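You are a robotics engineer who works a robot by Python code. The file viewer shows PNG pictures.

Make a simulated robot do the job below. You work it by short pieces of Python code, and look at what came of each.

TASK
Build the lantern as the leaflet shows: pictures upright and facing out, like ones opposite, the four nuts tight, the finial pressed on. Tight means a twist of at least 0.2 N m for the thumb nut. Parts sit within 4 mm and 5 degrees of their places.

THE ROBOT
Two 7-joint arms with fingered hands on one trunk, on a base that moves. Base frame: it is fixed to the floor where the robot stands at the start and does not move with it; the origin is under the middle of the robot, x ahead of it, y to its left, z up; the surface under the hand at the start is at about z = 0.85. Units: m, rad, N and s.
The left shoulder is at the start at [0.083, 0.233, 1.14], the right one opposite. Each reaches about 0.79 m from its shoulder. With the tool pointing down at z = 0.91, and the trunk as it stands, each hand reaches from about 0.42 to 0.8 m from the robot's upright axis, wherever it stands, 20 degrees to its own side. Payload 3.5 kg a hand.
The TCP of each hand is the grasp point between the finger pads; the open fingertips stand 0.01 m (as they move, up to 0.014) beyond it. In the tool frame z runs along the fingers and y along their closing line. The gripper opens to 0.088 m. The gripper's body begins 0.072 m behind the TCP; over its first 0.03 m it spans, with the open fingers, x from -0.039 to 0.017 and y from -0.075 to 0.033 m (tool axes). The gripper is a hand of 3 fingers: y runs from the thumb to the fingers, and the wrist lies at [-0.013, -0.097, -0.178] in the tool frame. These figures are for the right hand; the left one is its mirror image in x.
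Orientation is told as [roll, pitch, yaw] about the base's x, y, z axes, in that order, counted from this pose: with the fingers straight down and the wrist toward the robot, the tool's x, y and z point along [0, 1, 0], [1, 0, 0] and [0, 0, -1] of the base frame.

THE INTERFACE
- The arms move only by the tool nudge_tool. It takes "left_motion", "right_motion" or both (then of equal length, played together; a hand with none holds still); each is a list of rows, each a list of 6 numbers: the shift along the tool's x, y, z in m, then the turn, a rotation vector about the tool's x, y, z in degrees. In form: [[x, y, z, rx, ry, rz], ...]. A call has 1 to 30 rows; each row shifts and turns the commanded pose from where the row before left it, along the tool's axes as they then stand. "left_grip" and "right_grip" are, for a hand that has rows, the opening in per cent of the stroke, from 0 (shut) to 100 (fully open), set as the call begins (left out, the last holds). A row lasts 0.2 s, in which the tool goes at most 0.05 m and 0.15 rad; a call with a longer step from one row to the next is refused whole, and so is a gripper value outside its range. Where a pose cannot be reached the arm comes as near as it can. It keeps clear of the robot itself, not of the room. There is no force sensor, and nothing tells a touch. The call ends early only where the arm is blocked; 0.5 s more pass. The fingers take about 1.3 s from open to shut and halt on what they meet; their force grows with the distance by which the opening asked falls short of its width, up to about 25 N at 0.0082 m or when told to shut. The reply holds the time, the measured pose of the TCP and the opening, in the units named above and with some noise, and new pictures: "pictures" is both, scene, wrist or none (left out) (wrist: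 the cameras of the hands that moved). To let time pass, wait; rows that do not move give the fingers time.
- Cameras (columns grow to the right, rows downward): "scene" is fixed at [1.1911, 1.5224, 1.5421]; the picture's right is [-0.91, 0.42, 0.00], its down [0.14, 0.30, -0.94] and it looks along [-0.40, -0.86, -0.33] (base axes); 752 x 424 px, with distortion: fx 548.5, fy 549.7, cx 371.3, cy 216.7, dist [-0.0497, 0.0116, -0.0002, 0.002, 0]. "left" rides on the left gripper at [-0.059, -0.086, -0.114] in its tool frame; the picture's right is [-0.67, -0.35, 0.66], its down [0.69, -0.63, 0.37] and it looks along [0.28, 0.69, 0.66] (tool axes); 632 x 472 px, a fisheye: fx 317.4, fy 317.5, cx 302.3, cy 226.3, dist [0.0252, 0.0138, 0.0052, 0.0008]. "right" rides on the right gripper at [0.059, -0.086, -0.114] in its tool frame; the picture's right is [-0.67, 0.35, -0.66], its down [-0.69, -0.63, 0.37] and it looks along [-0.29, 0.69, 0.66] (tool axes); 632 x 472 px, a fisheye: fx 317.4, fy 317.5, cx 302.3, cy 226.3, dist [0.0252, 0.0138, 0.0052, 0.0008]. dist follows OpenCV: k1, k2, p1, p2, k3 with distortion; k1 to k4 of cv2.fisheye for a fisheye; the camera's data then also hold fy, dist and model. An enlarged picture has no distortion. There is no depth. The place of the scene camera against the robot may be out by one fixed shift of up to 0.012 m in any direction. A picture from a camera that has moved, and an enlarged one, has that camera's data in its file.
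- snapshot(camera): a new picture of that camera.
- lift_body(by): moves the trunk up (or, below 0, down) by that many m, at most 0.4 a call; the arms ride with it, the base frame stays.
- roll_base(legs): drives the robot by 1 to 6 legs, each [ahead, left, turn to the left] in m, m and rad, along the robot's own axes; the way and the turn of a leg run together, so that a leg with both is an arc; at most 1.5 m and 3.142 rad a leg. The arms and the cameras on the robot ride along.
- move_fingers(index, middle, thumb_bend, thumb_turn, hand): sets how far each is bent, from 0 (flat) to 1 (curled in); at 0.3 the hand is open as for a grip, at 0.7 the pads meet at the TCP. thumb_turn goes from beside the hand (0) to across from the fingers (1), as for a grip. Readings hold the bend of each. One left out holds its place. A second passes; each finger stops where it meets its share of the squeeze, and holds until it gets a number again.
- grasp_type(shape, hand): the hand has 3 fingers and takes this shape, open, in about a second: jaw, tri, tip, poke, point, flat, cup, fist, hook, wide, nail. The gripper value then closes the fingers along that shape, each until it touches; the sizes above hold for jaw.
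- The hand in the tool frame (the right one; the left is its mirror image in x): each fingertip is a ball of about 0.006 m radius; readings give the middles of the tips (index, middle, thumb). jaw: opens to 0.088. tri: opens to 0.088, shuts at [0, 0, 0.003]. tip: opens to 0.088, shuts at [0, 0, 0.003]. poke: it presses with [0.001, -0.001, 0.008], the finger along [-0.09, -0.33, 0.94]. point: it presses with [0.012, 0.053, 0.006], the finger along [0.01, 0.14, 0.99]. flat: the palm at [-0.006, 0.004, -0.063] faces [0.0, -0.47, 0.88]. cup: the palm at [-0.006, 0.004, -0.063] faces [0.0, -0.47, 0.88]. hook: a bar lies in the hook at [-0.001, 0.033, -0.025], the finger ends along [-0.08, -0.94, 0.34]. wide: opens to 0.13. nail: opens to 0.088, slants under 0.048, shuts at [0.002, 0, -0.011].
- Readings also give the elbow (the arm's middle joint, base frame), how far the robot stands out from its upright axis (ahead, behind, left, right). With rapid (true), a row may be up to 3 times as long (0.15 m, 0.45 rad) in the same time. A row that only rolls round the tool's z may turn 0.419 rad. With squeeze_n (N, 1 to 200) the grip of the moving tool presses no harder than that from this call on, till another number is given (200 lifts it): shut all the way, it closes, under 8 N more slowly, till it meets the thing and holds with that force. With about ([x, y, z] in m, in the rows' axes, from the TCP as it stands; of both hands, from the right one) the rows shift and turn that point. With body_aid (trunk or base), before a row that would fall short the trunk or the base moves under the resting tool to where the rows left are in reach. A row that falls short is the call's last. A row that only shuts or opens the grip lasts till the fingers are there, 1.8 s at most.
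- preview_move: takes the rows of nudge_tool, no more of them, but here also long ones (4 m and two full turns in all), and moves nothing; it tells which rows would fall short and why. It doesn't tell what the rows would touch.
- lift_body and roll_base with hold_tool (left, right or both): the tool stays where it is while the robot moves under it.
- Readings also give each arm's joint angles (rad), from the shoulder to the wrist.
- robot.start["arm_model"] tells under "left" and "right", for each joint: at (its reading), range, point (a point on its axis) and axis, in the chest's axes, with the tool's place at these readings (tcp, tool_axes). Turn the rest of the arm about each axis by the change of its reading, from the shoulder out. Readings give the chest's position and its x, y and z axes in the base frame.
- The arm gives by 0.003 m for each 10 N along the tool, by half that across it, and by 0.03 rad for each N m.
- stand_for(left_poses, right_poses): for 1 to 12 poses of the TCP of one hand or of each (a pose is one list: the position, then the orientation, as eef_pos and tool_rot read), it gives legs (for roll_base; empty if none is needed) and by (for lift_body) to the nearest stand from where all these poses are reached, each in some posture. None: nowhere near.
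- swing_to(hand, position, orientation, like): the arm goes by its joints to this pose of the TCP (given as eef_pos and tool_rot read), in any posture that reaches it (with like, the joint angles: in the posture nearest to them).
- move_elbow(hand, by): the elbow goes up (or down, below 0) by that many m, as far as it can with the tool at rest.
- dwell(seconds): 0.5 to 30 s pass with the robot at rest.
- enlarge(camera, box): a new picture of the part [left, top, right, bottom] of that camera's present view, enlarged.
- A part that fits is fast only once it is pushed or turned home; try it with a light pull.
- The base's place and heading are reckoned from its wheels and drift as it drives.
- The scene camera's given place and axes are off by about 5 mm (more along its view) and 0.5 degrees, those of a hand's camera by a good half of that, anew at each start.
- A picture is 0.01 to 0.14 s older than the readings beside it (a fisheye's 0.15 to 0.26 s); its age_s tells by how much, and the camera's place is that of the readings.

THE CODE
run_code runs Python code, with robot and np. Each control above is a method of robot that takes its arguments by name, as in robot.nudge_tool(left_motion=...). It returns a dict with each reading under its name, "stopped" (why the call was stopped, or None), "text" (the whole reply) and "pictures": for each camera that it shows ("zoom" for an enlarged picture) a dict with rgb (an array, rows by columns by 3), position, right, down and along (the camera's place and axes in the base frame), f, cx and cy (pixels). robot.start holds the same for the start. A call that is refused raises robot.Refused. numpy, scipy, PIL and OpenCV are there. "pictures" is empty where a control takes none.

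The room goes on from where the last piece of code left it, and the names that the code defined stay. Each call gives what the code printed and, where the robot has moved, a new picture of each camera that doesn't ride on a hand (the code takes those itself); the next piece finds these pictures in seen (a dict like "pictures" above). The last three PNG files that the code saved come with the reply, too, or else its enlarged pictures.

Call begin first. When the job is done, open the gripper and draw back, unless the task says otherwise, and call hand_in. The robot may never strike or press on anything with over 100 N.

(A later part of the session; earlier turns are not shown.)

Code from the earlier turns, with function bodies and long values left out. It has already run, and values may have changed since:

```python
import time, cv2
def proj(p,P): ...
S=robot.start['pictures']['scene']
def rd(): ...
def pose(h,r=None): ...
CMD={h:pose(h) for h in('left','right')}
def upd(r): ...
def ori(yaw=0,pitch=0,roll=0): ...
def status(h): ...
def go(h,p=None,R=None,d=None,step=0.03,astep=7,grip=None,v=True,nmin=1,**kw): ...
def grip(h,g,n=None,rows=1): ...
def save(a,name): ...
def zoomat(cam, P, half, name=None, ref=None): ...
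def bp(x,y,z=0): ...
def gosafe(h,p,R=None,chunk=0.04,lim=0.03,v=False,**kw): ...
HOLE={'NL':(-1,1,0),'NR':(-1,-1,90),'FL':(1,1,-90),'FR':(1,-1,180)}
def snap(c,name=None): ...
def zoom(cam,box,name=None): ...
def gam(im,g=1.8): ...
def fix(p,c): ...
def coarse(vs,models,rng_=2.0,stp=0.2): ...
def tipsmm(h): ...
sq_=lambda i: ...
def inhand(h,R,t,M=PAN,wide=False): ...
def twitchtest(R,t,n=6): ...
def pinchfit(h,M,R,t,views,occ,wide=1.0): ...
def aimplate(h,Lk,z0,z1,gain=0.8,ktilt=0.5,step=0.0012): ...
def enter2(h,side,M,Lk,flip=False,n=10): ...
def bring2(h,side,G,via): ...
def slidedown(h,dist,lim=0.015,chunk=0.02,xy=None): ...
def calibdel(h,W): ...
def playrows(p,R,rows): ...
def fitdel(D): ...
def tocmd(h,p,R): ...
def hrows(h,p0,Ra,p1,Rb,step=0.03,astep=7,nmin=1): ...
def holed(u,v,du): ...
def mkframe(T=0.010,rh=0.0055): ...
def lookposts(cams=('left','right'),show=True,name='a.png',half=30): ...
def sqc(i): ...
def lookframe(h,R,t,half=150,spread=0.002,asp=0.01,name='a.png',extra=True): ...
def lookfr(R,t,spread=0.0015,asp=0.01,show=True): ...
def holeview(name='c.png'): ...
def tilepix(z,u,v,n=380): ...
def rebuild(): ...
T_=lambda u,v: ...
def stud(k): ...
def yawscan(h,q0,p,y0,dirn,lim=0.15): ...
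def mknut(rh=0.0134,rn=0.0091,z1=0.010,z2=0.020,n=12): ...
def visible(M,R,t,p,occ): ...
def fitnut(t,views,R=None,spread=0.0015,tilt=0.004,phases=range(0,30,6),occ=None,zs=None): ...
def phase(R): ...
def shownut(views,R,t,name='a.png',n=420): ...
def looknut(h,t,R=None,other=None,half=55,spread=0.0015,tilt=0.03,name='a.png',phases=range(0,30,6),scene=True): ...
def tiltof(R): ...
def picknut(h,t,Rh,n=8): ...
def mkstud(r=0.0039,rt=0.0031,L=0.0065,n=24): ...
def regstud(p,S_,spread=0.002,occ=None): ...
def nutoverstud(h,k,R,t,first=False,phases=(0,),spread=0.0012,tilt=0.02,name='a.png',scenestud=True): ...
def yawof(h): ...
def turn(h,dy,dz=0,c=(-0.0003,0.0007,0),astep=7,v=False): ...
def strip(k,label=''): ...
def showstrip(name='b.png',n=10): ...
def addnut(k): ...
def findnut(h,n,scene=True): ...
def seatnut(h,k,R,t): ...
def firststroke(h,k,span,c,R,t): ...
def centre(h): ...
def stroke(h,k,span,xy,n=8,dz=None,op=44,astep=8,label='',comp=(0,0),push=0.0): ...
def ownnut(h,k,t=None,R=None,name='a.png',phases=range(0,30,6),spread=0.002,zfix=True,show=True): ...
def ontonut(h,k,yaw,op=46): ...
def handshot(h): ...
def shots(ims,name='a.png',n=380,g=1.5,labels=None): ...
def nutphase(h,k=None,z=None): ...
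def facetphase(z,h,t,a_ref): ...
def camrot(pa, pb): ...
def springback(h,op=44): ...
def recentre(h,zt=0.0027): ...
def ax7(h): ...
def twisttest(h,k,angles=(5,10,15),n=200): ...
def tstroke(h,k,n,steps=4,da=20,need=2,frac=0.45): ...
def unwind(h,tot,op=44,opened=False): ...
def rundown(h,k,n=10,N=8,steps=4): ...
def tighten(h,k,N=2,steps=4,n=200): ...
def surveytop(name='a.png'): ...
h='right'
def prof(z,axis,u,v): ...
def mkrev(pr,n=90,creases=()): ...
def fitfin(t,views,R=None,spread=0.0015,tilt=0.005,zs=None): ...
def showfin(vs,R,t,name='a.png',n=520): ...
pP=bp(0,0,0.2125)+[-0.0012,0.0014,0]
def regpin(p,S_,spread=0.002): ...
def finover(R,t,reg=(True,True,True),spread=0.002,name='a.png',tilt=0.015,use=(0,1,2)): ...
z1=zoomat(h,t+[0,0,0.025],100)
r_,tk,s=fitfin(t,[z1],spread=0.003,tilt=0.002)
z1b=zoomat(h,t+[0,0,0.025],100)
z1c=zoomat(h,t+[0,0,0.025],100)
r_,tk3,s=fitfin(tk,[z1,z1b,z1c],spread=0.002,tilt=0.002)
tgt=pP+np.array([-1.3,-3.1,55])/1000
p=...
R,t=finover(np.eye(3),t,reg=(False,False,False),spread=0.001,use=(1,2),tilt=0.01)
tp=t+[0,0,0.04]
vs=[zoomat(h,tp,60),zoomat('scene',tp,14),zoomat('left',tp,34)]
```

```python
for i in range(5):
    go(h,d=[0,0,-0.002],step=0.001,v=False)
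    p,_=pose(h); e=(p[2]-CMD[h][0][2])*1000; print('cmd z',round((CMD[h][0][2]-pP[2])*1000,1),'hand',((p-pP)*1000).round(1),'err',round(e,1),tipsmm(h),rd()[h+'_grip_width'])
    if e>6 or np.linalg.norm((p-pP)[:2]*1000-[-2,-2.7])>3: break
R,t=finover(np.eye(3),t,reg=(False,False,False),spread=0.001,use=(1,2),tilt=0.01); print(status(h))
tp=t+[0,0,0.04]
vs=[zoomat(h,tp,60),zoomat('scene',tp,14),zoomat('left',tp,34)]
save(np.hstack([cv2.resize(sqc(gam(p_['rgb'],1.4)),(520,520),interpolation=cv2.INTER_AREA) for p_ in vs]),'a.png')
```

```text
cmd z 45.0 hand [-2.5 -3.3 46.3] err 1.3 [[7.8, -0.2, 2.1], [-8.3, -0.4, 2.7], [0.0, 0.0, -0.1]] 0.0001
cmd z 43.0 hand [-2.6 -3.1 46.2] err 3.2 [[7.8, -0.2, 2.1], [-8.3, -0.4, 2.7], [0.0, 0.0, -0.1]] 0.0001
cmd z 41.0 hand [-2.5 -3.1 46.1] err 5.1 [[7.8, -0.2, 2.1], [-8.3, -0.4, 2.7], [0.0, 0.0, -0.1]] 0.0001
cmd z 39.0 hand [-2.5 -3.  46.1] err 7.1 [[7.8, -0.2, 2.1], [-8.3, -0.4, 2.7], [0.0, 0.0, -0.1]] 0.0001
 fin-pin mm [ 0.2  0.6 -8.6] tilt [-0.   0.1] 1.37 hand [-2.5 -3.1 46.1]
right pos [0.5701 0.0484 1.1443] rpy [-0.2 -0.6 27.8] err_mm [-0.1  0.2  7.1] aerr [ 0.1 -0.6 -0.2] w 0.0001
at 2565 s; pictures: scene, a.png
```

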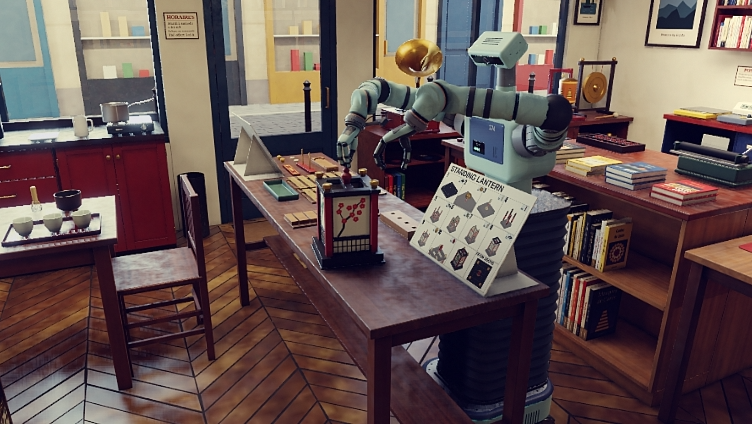

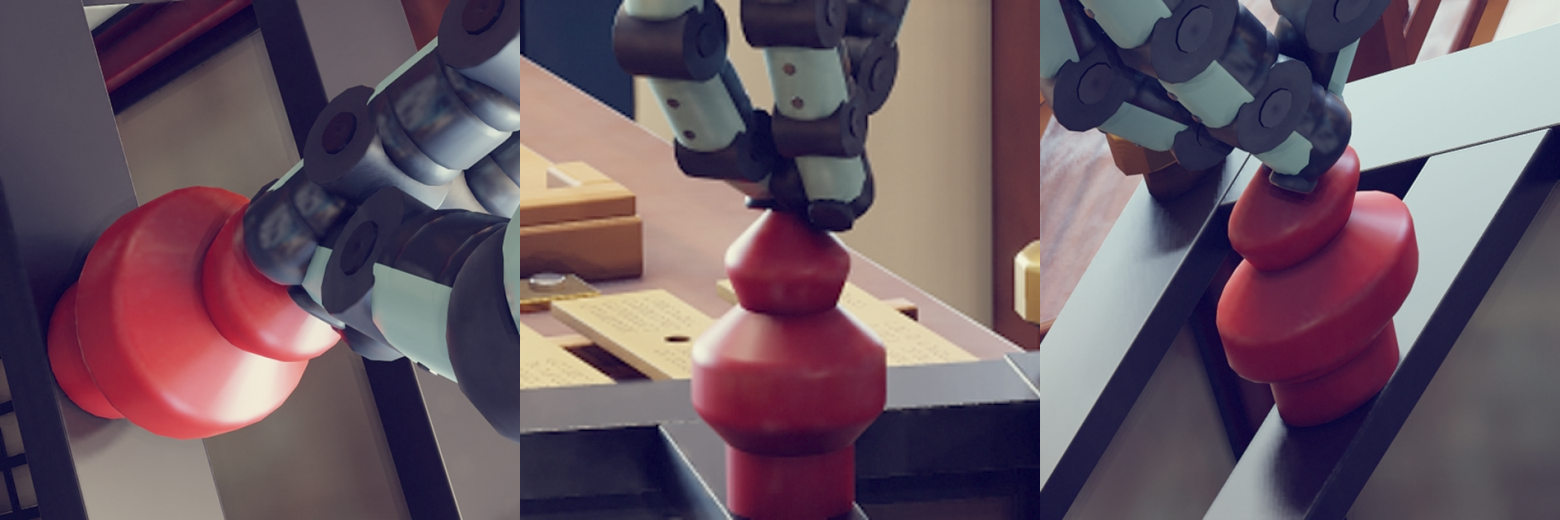

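```python
upd(robot.dwell(seconds=1.0)); print(status(h))
go(h,d=[0,0,0.012],step=0.002)
go(h,d=[0,0,0.02],step=0.005)
t=pP+[0,0,-0.0096]
R,t=finover(np.eye(3),t,reg=(False,False,False),spread=0.001,use=(1,2),tilt=0.01)
tp=t+[0,0,0.005]
vs=[zoomat(h,tp,45),zoomat('scene',tp,10),zoomat('left',tp,22)]
save(np.hstack([cv2.resize(sqc(gam(p_['rgb'],1.8)),(520,520),interpolation=cv2.INTER_AREA) for p_ in vs]),'b.png')
```

```text
right pos [0.5701 0.0485 1.1443] rpy [-0.2 -0.6 27.8] err_mm [-0.1  0.3  7.1] aerr [ 0.1 -0.6 -0.2] w 0.0001
right pos [0.5704 0.0498 1.1477] rpy [-0.2 -0.2 28.1] err_mm [ 0.2  1.6 -1.5] aerr [-0.1 -0.3  0.1] w 0.0001
right pos [0.5698 0.0493 1.1668] rpy [-0.2 -0.2 28.1] err_mm [-0.4  1.1 -2.4] aerr [-0.1 -0.3  0.1] w 0.0001
 fin-pin mm [ 0.5  1.1 -8.4] tilt [-0.2  0.2] 1.3 hand [-2.9 -2.1 68.4]
at 2570 s; pictures: scene, a.png, b.png
```

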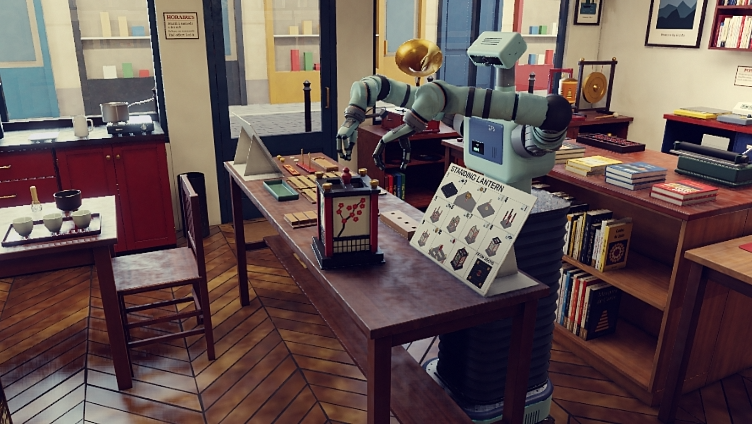

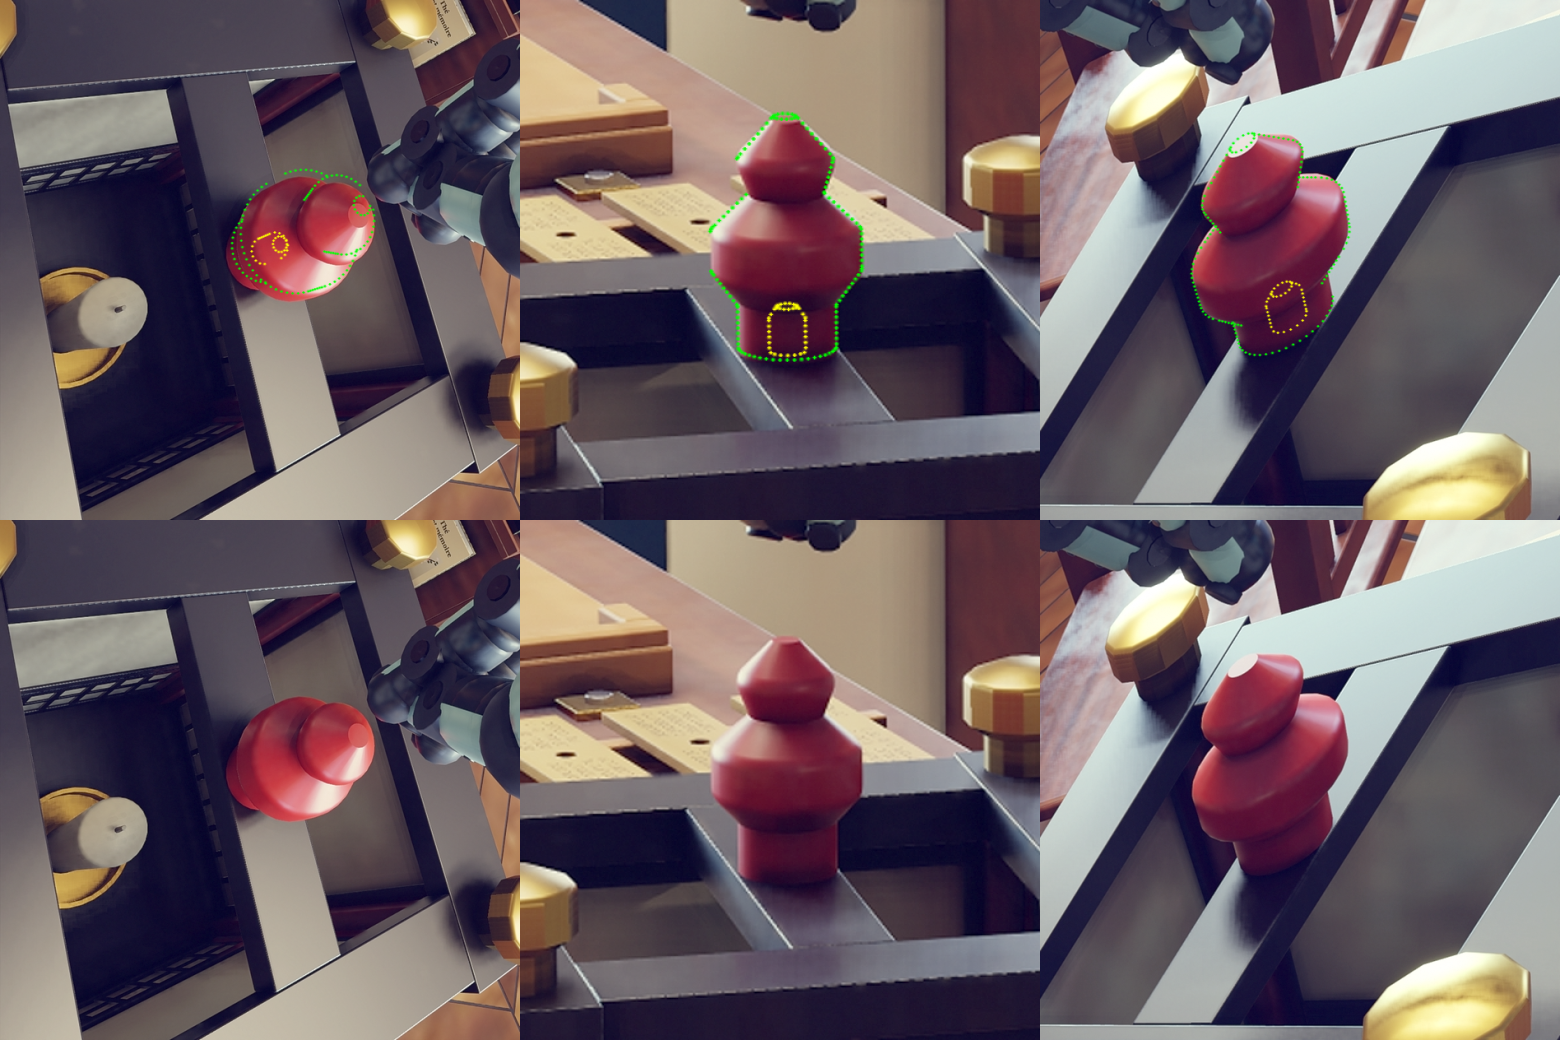

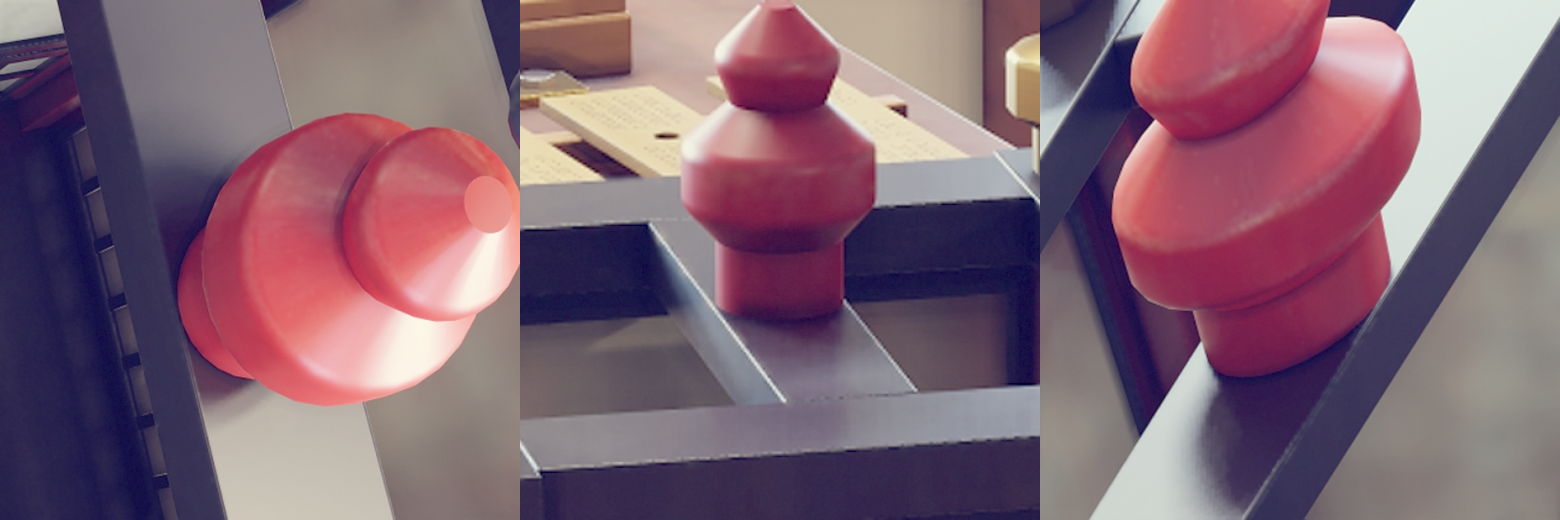

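```python
grip(h,52,n=200); grip(h,52)
tgt=pP+np.array([-0.8,-2.6,19.0])/1000
p,_=pose(h); go(h,d=(tgt-p)+[0,0,0.012],step=0.008)
for i in range(2):
    p,_=pose(h); go(h,d=(tgt-p)*(1 if i==0 else 0.7),step=0.003)
grip(h,40,n=2); grip(h,0,n=2); grip(h,0,n=2,rows=3); print(tipsmm(h))
def scz(): return zoom('scene',BOXF)
S0=fix(S,'scene'); u,v=proj(S0,pP+[0,0,0.012])[0]; BOXF=[u-25,v-14,u+25,v+14]
a0=scz(); l0=zoomat('left',pP+[0,0,0.012],34)
save(np.hstack([cv2.resize(sqc(gam(p_['rgb'],1.4)),(600,600),interpolation=cv2.INTER_AREA) for p_ in (a0,l0)]),'a.png')
```

```text
right pos [0.5697 0.0494 1.1666] rpy [-0.2 -0.2 28.1] err_mm [-0.5  1.2 -2.6] aerr [-0.1 -0.3  0.1] w 0.0446 [0.49, 0.49, 0.5, 1.0]
right pos [0.5697 0.0494 1.1666] rpy [-0.2 -0.2 28.1] err_mm [-0.5  1.2 -2.6] aerr [-0.1 -0.3  0.1] w 0.045 [0.49, 0.49, 0.5, 1.0]
right pos [0.5727 0.0488 1.1292] rpy [-0.2 -0.1 28.1] err_mm [ 0.4  1.1 -2.6] aerr [-0.2 -0.2  0.1] w 0.045
right pos [0.5712 0.0466 1.1184] rpy [-0.2 -0.2 28.1] err_mm [-0.2 -1.1 -1.4] aerr [-0.1 -0.3  0.1] w 0.045
right pos [0.5712 0.0498 1.1162] rpy [-0.2 -0.1 28.1] err_mm [-0.6  0.5 -2.8] aerr [-0.2 -0.2  0.1] w 0.045
right pos [0.5712 0.0497 1.1162] rpy [-0.2 -0.2 28.1] err_mm [-0.6  0.4 -2.8] aerr [-0.1 -0.3  0.1] w 0.0356 [0.53, 0.54, 0.53, 1.0]
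right pos [0.5714 0.0498 1.1161] rpy [-0.2 -0.2 28.1] err_mm [-0.4  0.5 -2.9] aerr [-0.1 -0.3  0.1] w 0.0274 [0.57, 0.57, 0.57, 1.0]
right pos [0.5715 0.0498 1.116 ] rpy [-0.2 -0.2 28.1] err_mm [-0.3  0.5 -3. ] aerr [-0.1 -0.3  0.1] w 0.0279 [0.57, 0.57, 0.57, 1.0]
[[7.4, 19.7, 4.3], [-7.4, 20.2, 2.8], [0.4, -19.4, 2.2]]
at 2578 s; pictures: scene, a.png
```

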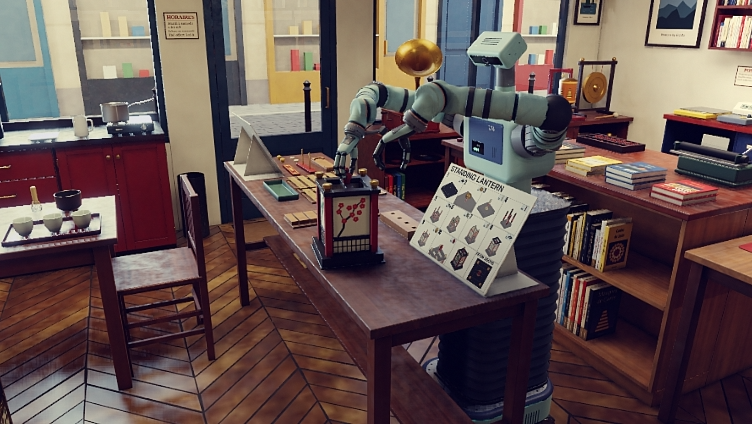

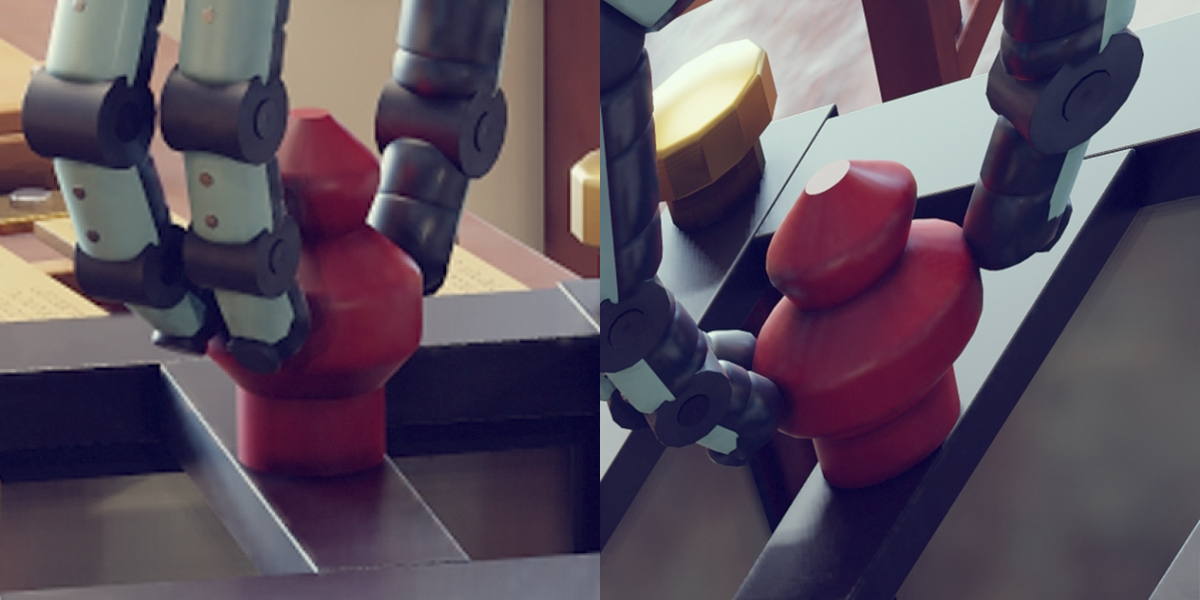

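```python
go(h,d=[0,0,0.0045],step=0.001); print(tipsmm(h))
a1=scz(); l1=zoomat('left',pP+[0,0,0.012],34)
save(np.vstack([np.hstack([cv2.resize(sqc(gam(p_['rgb'],1.4)),(560,560),interpolation=cv2.INTER_AREA) for p_ in ps]) for ps in ((a0,a1),(l0,l1))]),'a.png')
```

```text
right pos [0.5727 0.05   1.1216] rpy [-0.2 -0.2 28.1] err_mm [ 0.9  0.7 -1.9] aerr [-0.1 -0.3  0.1] w 0.0273
[[7.4, 19.0, 3.3], [-7.5, 18.9, 3.3], [0.5, -19.8, 2.1]]
at 2580 s; pictures: scene, a.png
```

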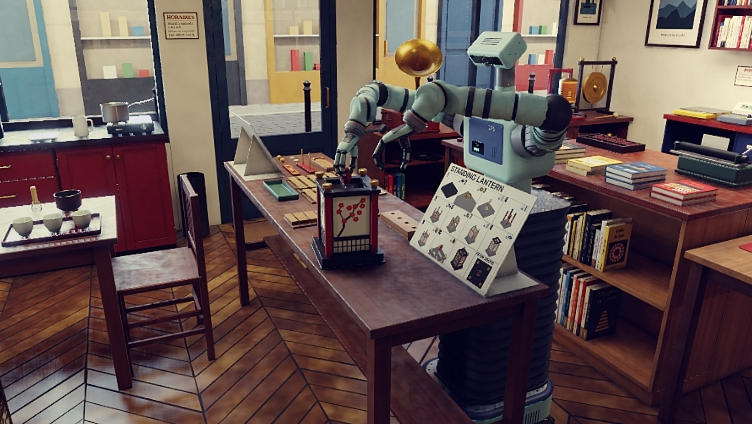

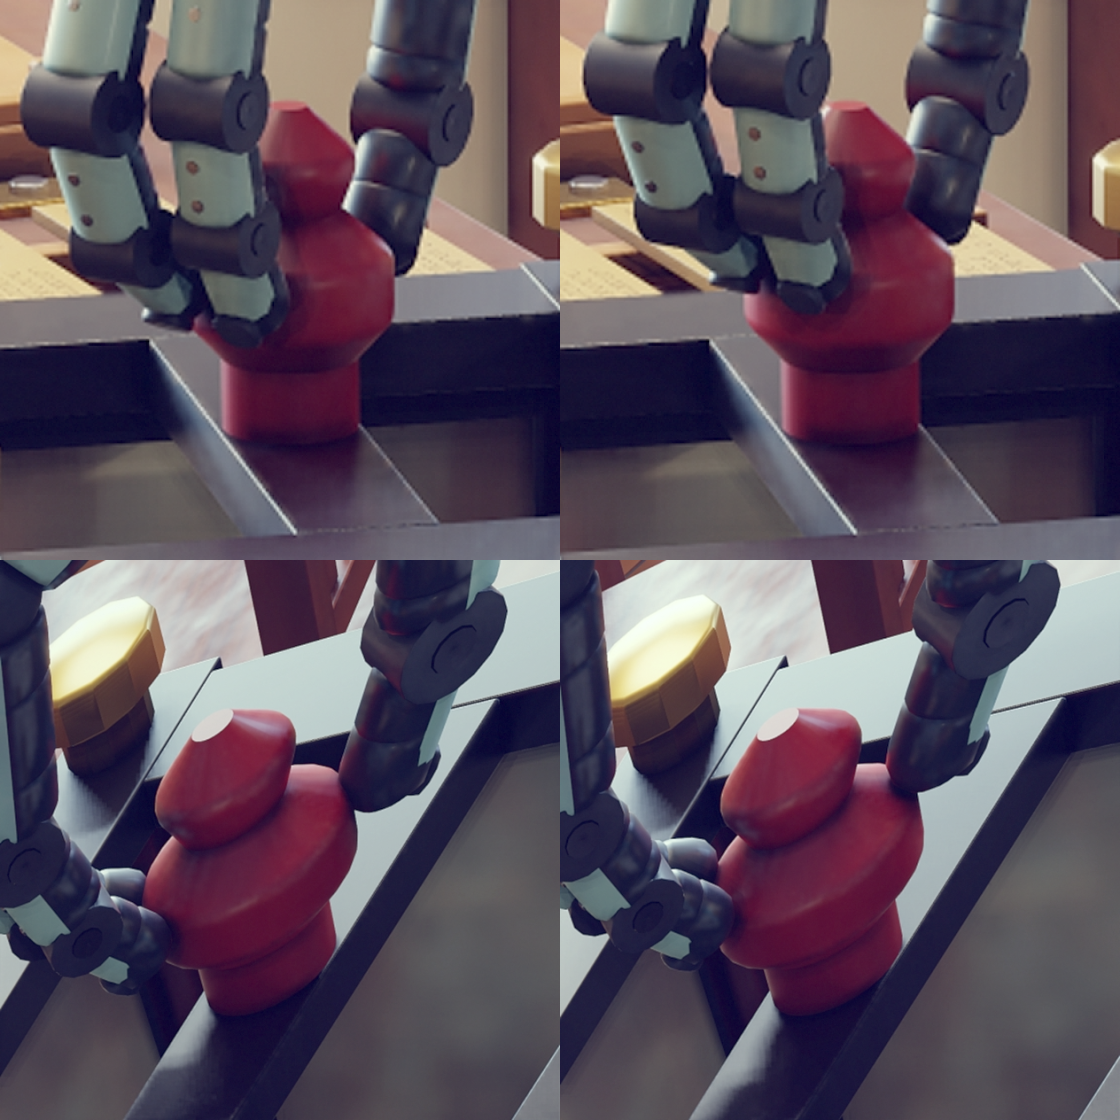

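```python
for g in (40,52,66): go(h,d=[0,0,0],grip=g,nmin=3,v=False,squeeze_n=200)
print(rd()[h+'_grip_width'])
go(h,d=[0,0,0.03],step=0.006)
go(h,d=[0,0,0.06],step=0.015)
gosafe(h,[0.54,-0.20,1.22],ori(20),grip=100)
c=bp(0,0,0.12)
vs=[zoomat('scene',c,62),zoomat('right',c,130),zoomat('left',c,140)]
save(np.hstack([cv2.resize(sqc(gam(p_['rgb'],1.4)),(600,600),interpolation=cv2.INTER_AREA) for p_ in vs]),'a.png')
# leaflet once more
zl=zoom('scene',[400,165,545,305])
save(gam(zl['rgb'],1.0),'b.png')
```

```text
0.0593
right pos [0.5712 0.0493 1.1524] rpy [-0.1 -0.2 28.1] err_mm [-0.6 -0.  -1.1] aerr [-0.  -0.2  0.1] w 0.0593
right pos [0.5727 0.0499 1.213 ] rpy [-0.1 -0.1 28.1] err_mm [ 0.9  0.6 -0.5] aerr [-0.1 -0.1  0.1] w 0.0593
right pos [ 0.5387 -0.1985  1.2191] rpy [-0.1  0.2 19.8] err_mm [-1.3  1.5 -0.9] aerr [-0.1  0.2 -0.2] w 0.0827 ('chest', ('upper', 0.148))
at 2594 s; pictures: scene, a.png, b.png
```

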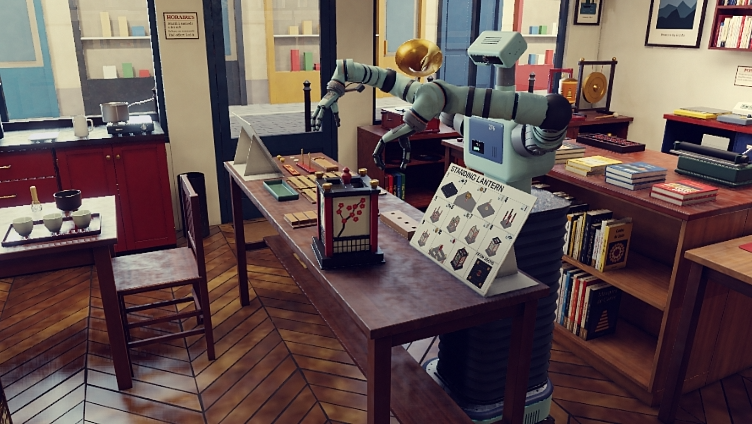

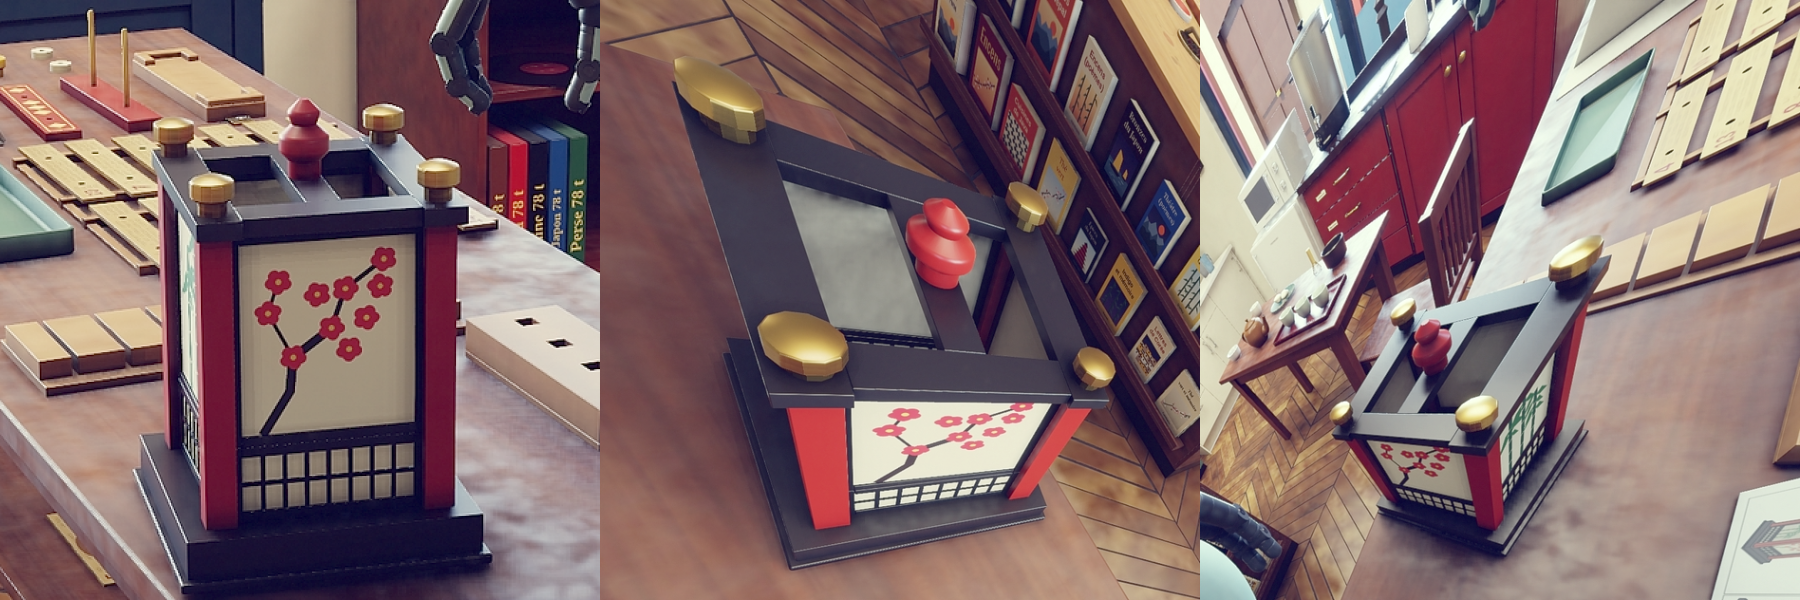

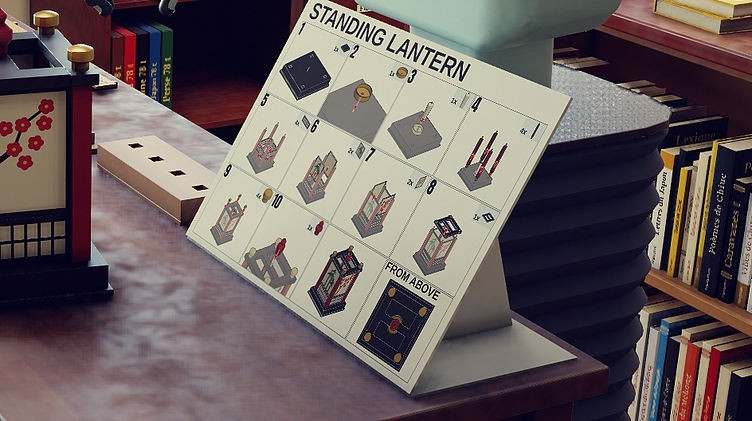

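```python
za=zoom('scene',[452,238,492,282]); zb=zoom('scene',[462,252,500,292])
ims=[cv2.resize(sqc(gam(p_['rgb'],1.3)),(450,450),interpolation=cv2.INTER_AREA) for p_ in (zoom('scene',[447,240,487,272]),zb)]
zs=zoomat('scene',bp(0.07,0,0.10),42); ims.append(cv2.resize(sqc(gam(zs['rgb'],1.6)),(450,450),interpolation=cv2.INTER_AREA))
zs=zoomat('left',bp(-0.07,0,0.10),60); ims.append(cv2.resize(sqc(gam(zs['rgb'],1.6)),(450,450),interpolation=cv2.INTER_AREA))
row2=[]
for k in HOLE:
    zs=zoomat('scene',stud(k),9); row2.append(cv2.resize(sqc(gam(zs['rgb'],1.6)),(450,450),interpolation=cv2.INTER_AREA))
print(list(HOLE))
save(np.vstack([np.hstack(ims),np.hstack(row2[:4])]),'a.png')
```

```text
['NL', 'NR', 'FL', 'FR']
at 2594 s; pictures: a.png
```

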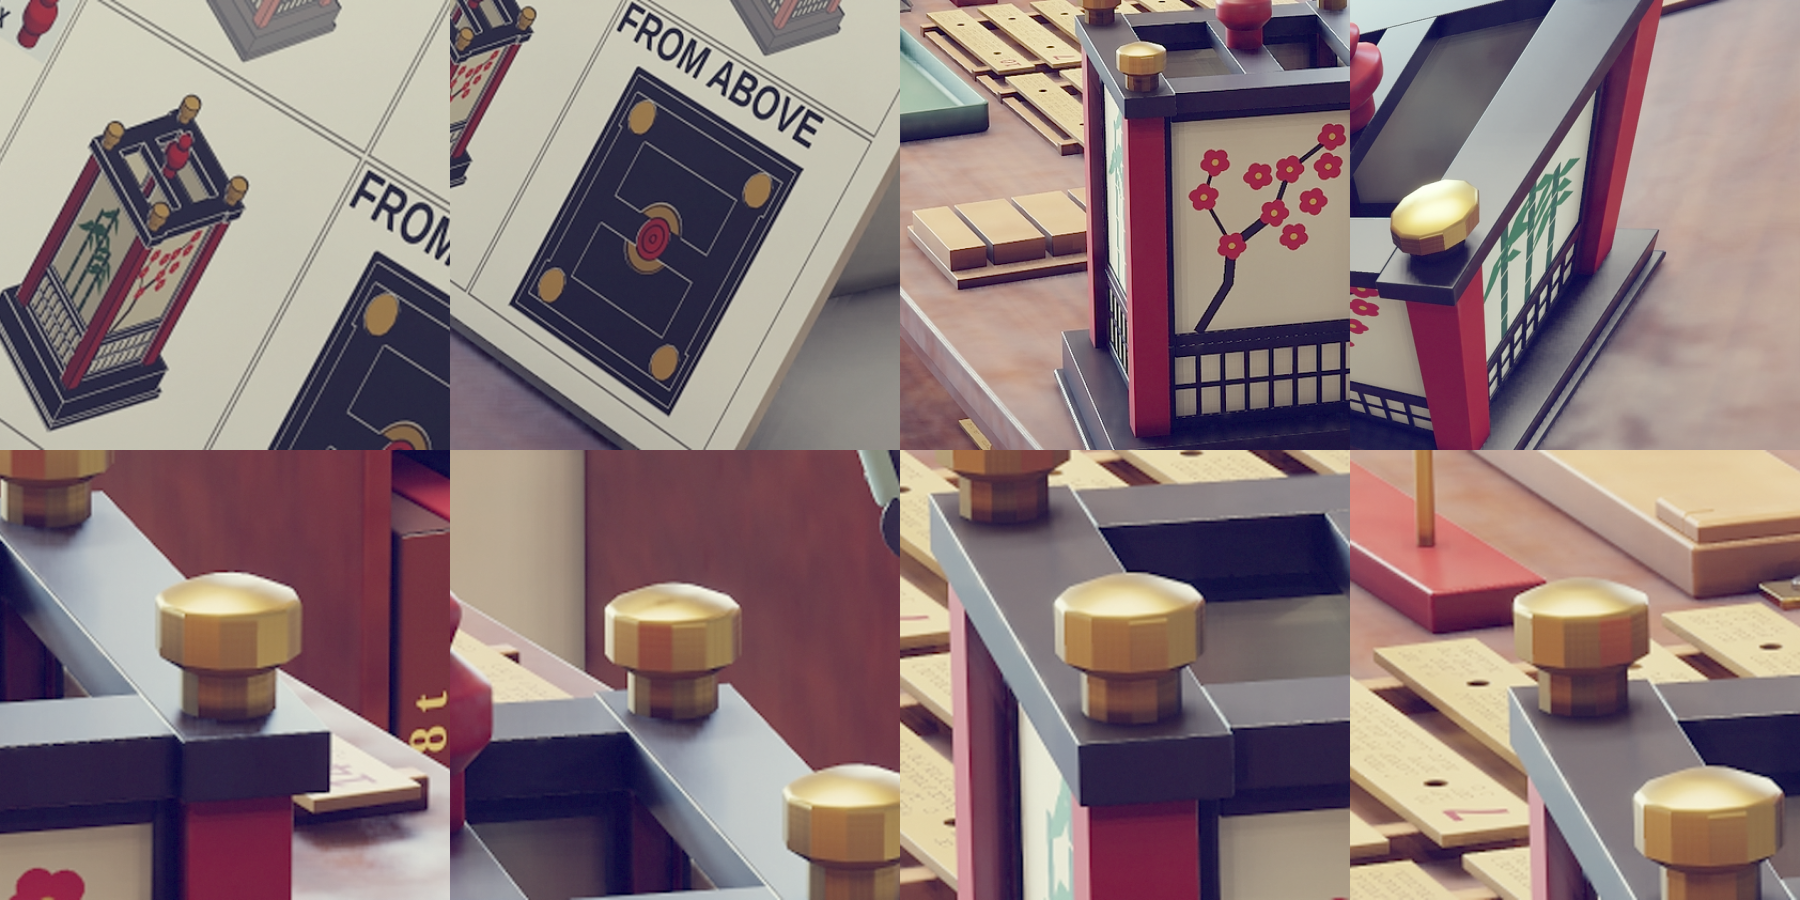

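```python
gosafe('right',[0.50,-0.30,1.24],ori(10),grip=100)
go('left',d=[0,0.02,0.04],step=0.02,grip=100,nmin=6)
upd(robot.dwell(seconds=3))
print(status('left')); print(status('right'))
zs=zoomat('scene',bp(0,0,0.12),75); save(gam(zs['rgb'],1.3),'a.png')
```

```text
right pos [ 0.4997 -0.2985  1.2377] rpy [ 0.  -0.1  9.9] err_mm [-0.3  1.5 -2.3] aerr [ 0.  -0.1 -0.1] w 0.0827 ('chest', ('upper', 0.159))
left pos [0.5571 0.3396 1.2385] rpy [  0.1  -0.2 -29.8] err_mm [-2.9 -0.4 -1.5] aerr [-0.  -0.2  0.2] w 0.0881
left pos [0.5571 0.3397 1.2386] rpy [  0.1  -0.2 -29.8] err_mm [-2.9 -0.3 -1.4] aerr [-0.  -0.2  0.2] w 0.0881
right pos [ 0.4993 -0.2984  1.2379] rpy [ 0.  -0.1 10. ] err_mm [-0.7  1.6 -2.1] aerr [ 0.  -0.1 -0. ] w 0.0827
at 2602 s; pictures: scene, a.png
```

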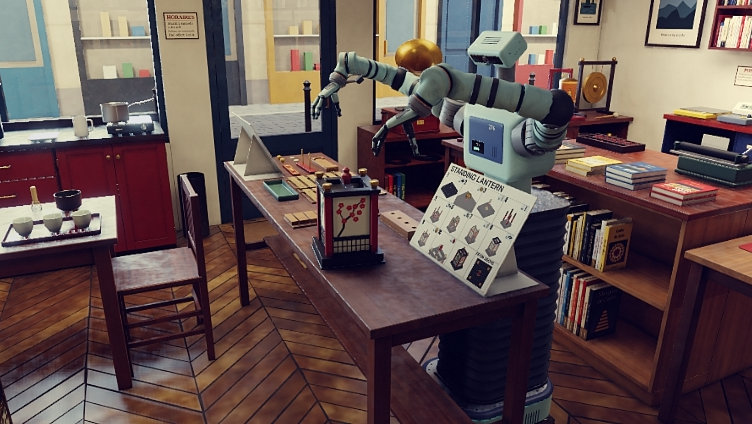

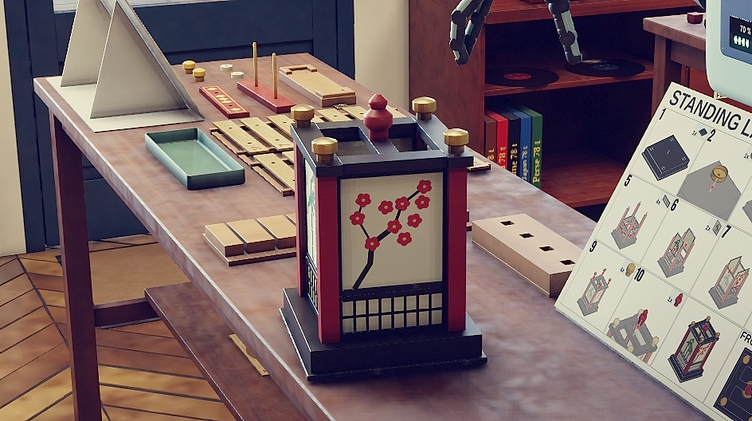

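```python
a=robot.start['pictures']['scene']['rgb']; b=snap('scene')['rgb']
x0,y0,x1,y1=200,100,560,340
save(np.hstack([cv2.resize(gam(im[y0:y1,x0:x1],1.3),None,fx=2.4,fy=2.4,interpolation=cv2.INTER_CUBIC) for im in (a,b)]),'a.png')
dd=np.abs(cv2.GaussianBlur(a.astype(np.float32),(0,0),1)-cv2.GaussianBlur(b.astype(np.float32),(0,0),1)).max(2)
save(np.repeat(np.clip(cv2.resize(dd,None,fx=1.6,fy=1.6)*3,0,255).astype(np.uint8)[...,None],3,2),'b.png')
```

```text
at 2602 s; pictures: a.png, b.png
```

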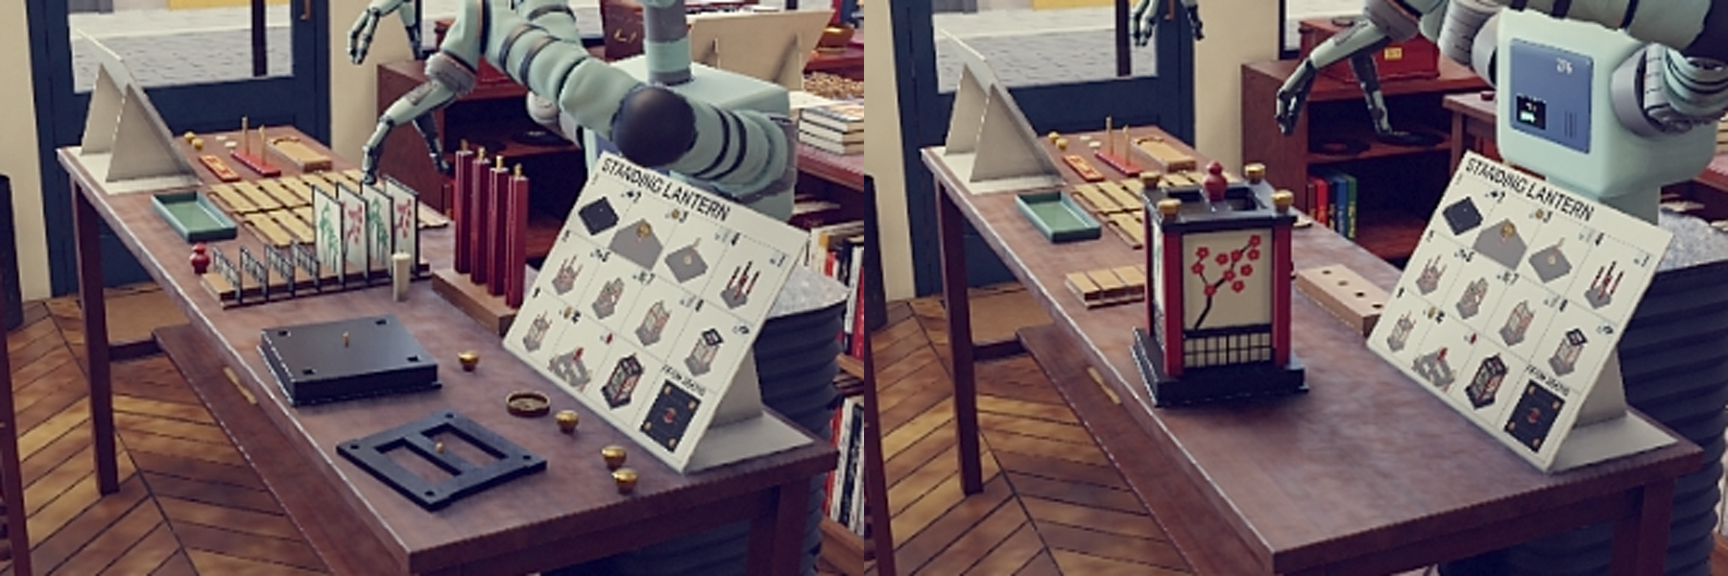

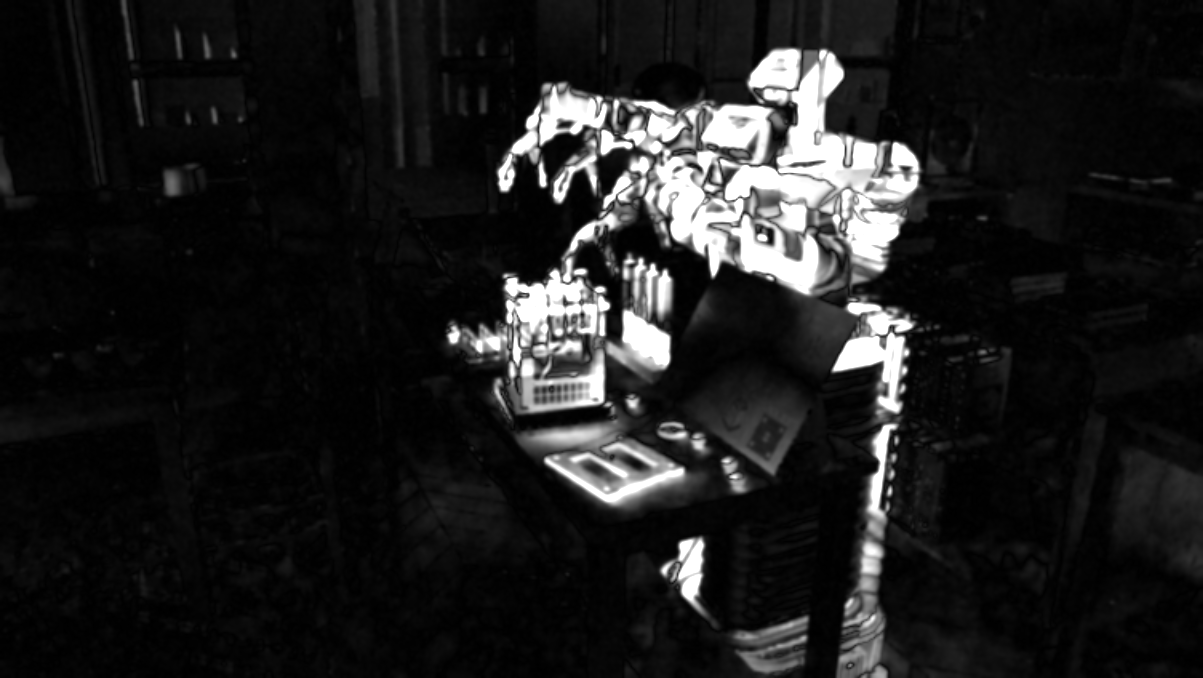

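Request:
hand_in()

```text
Handed in.
```

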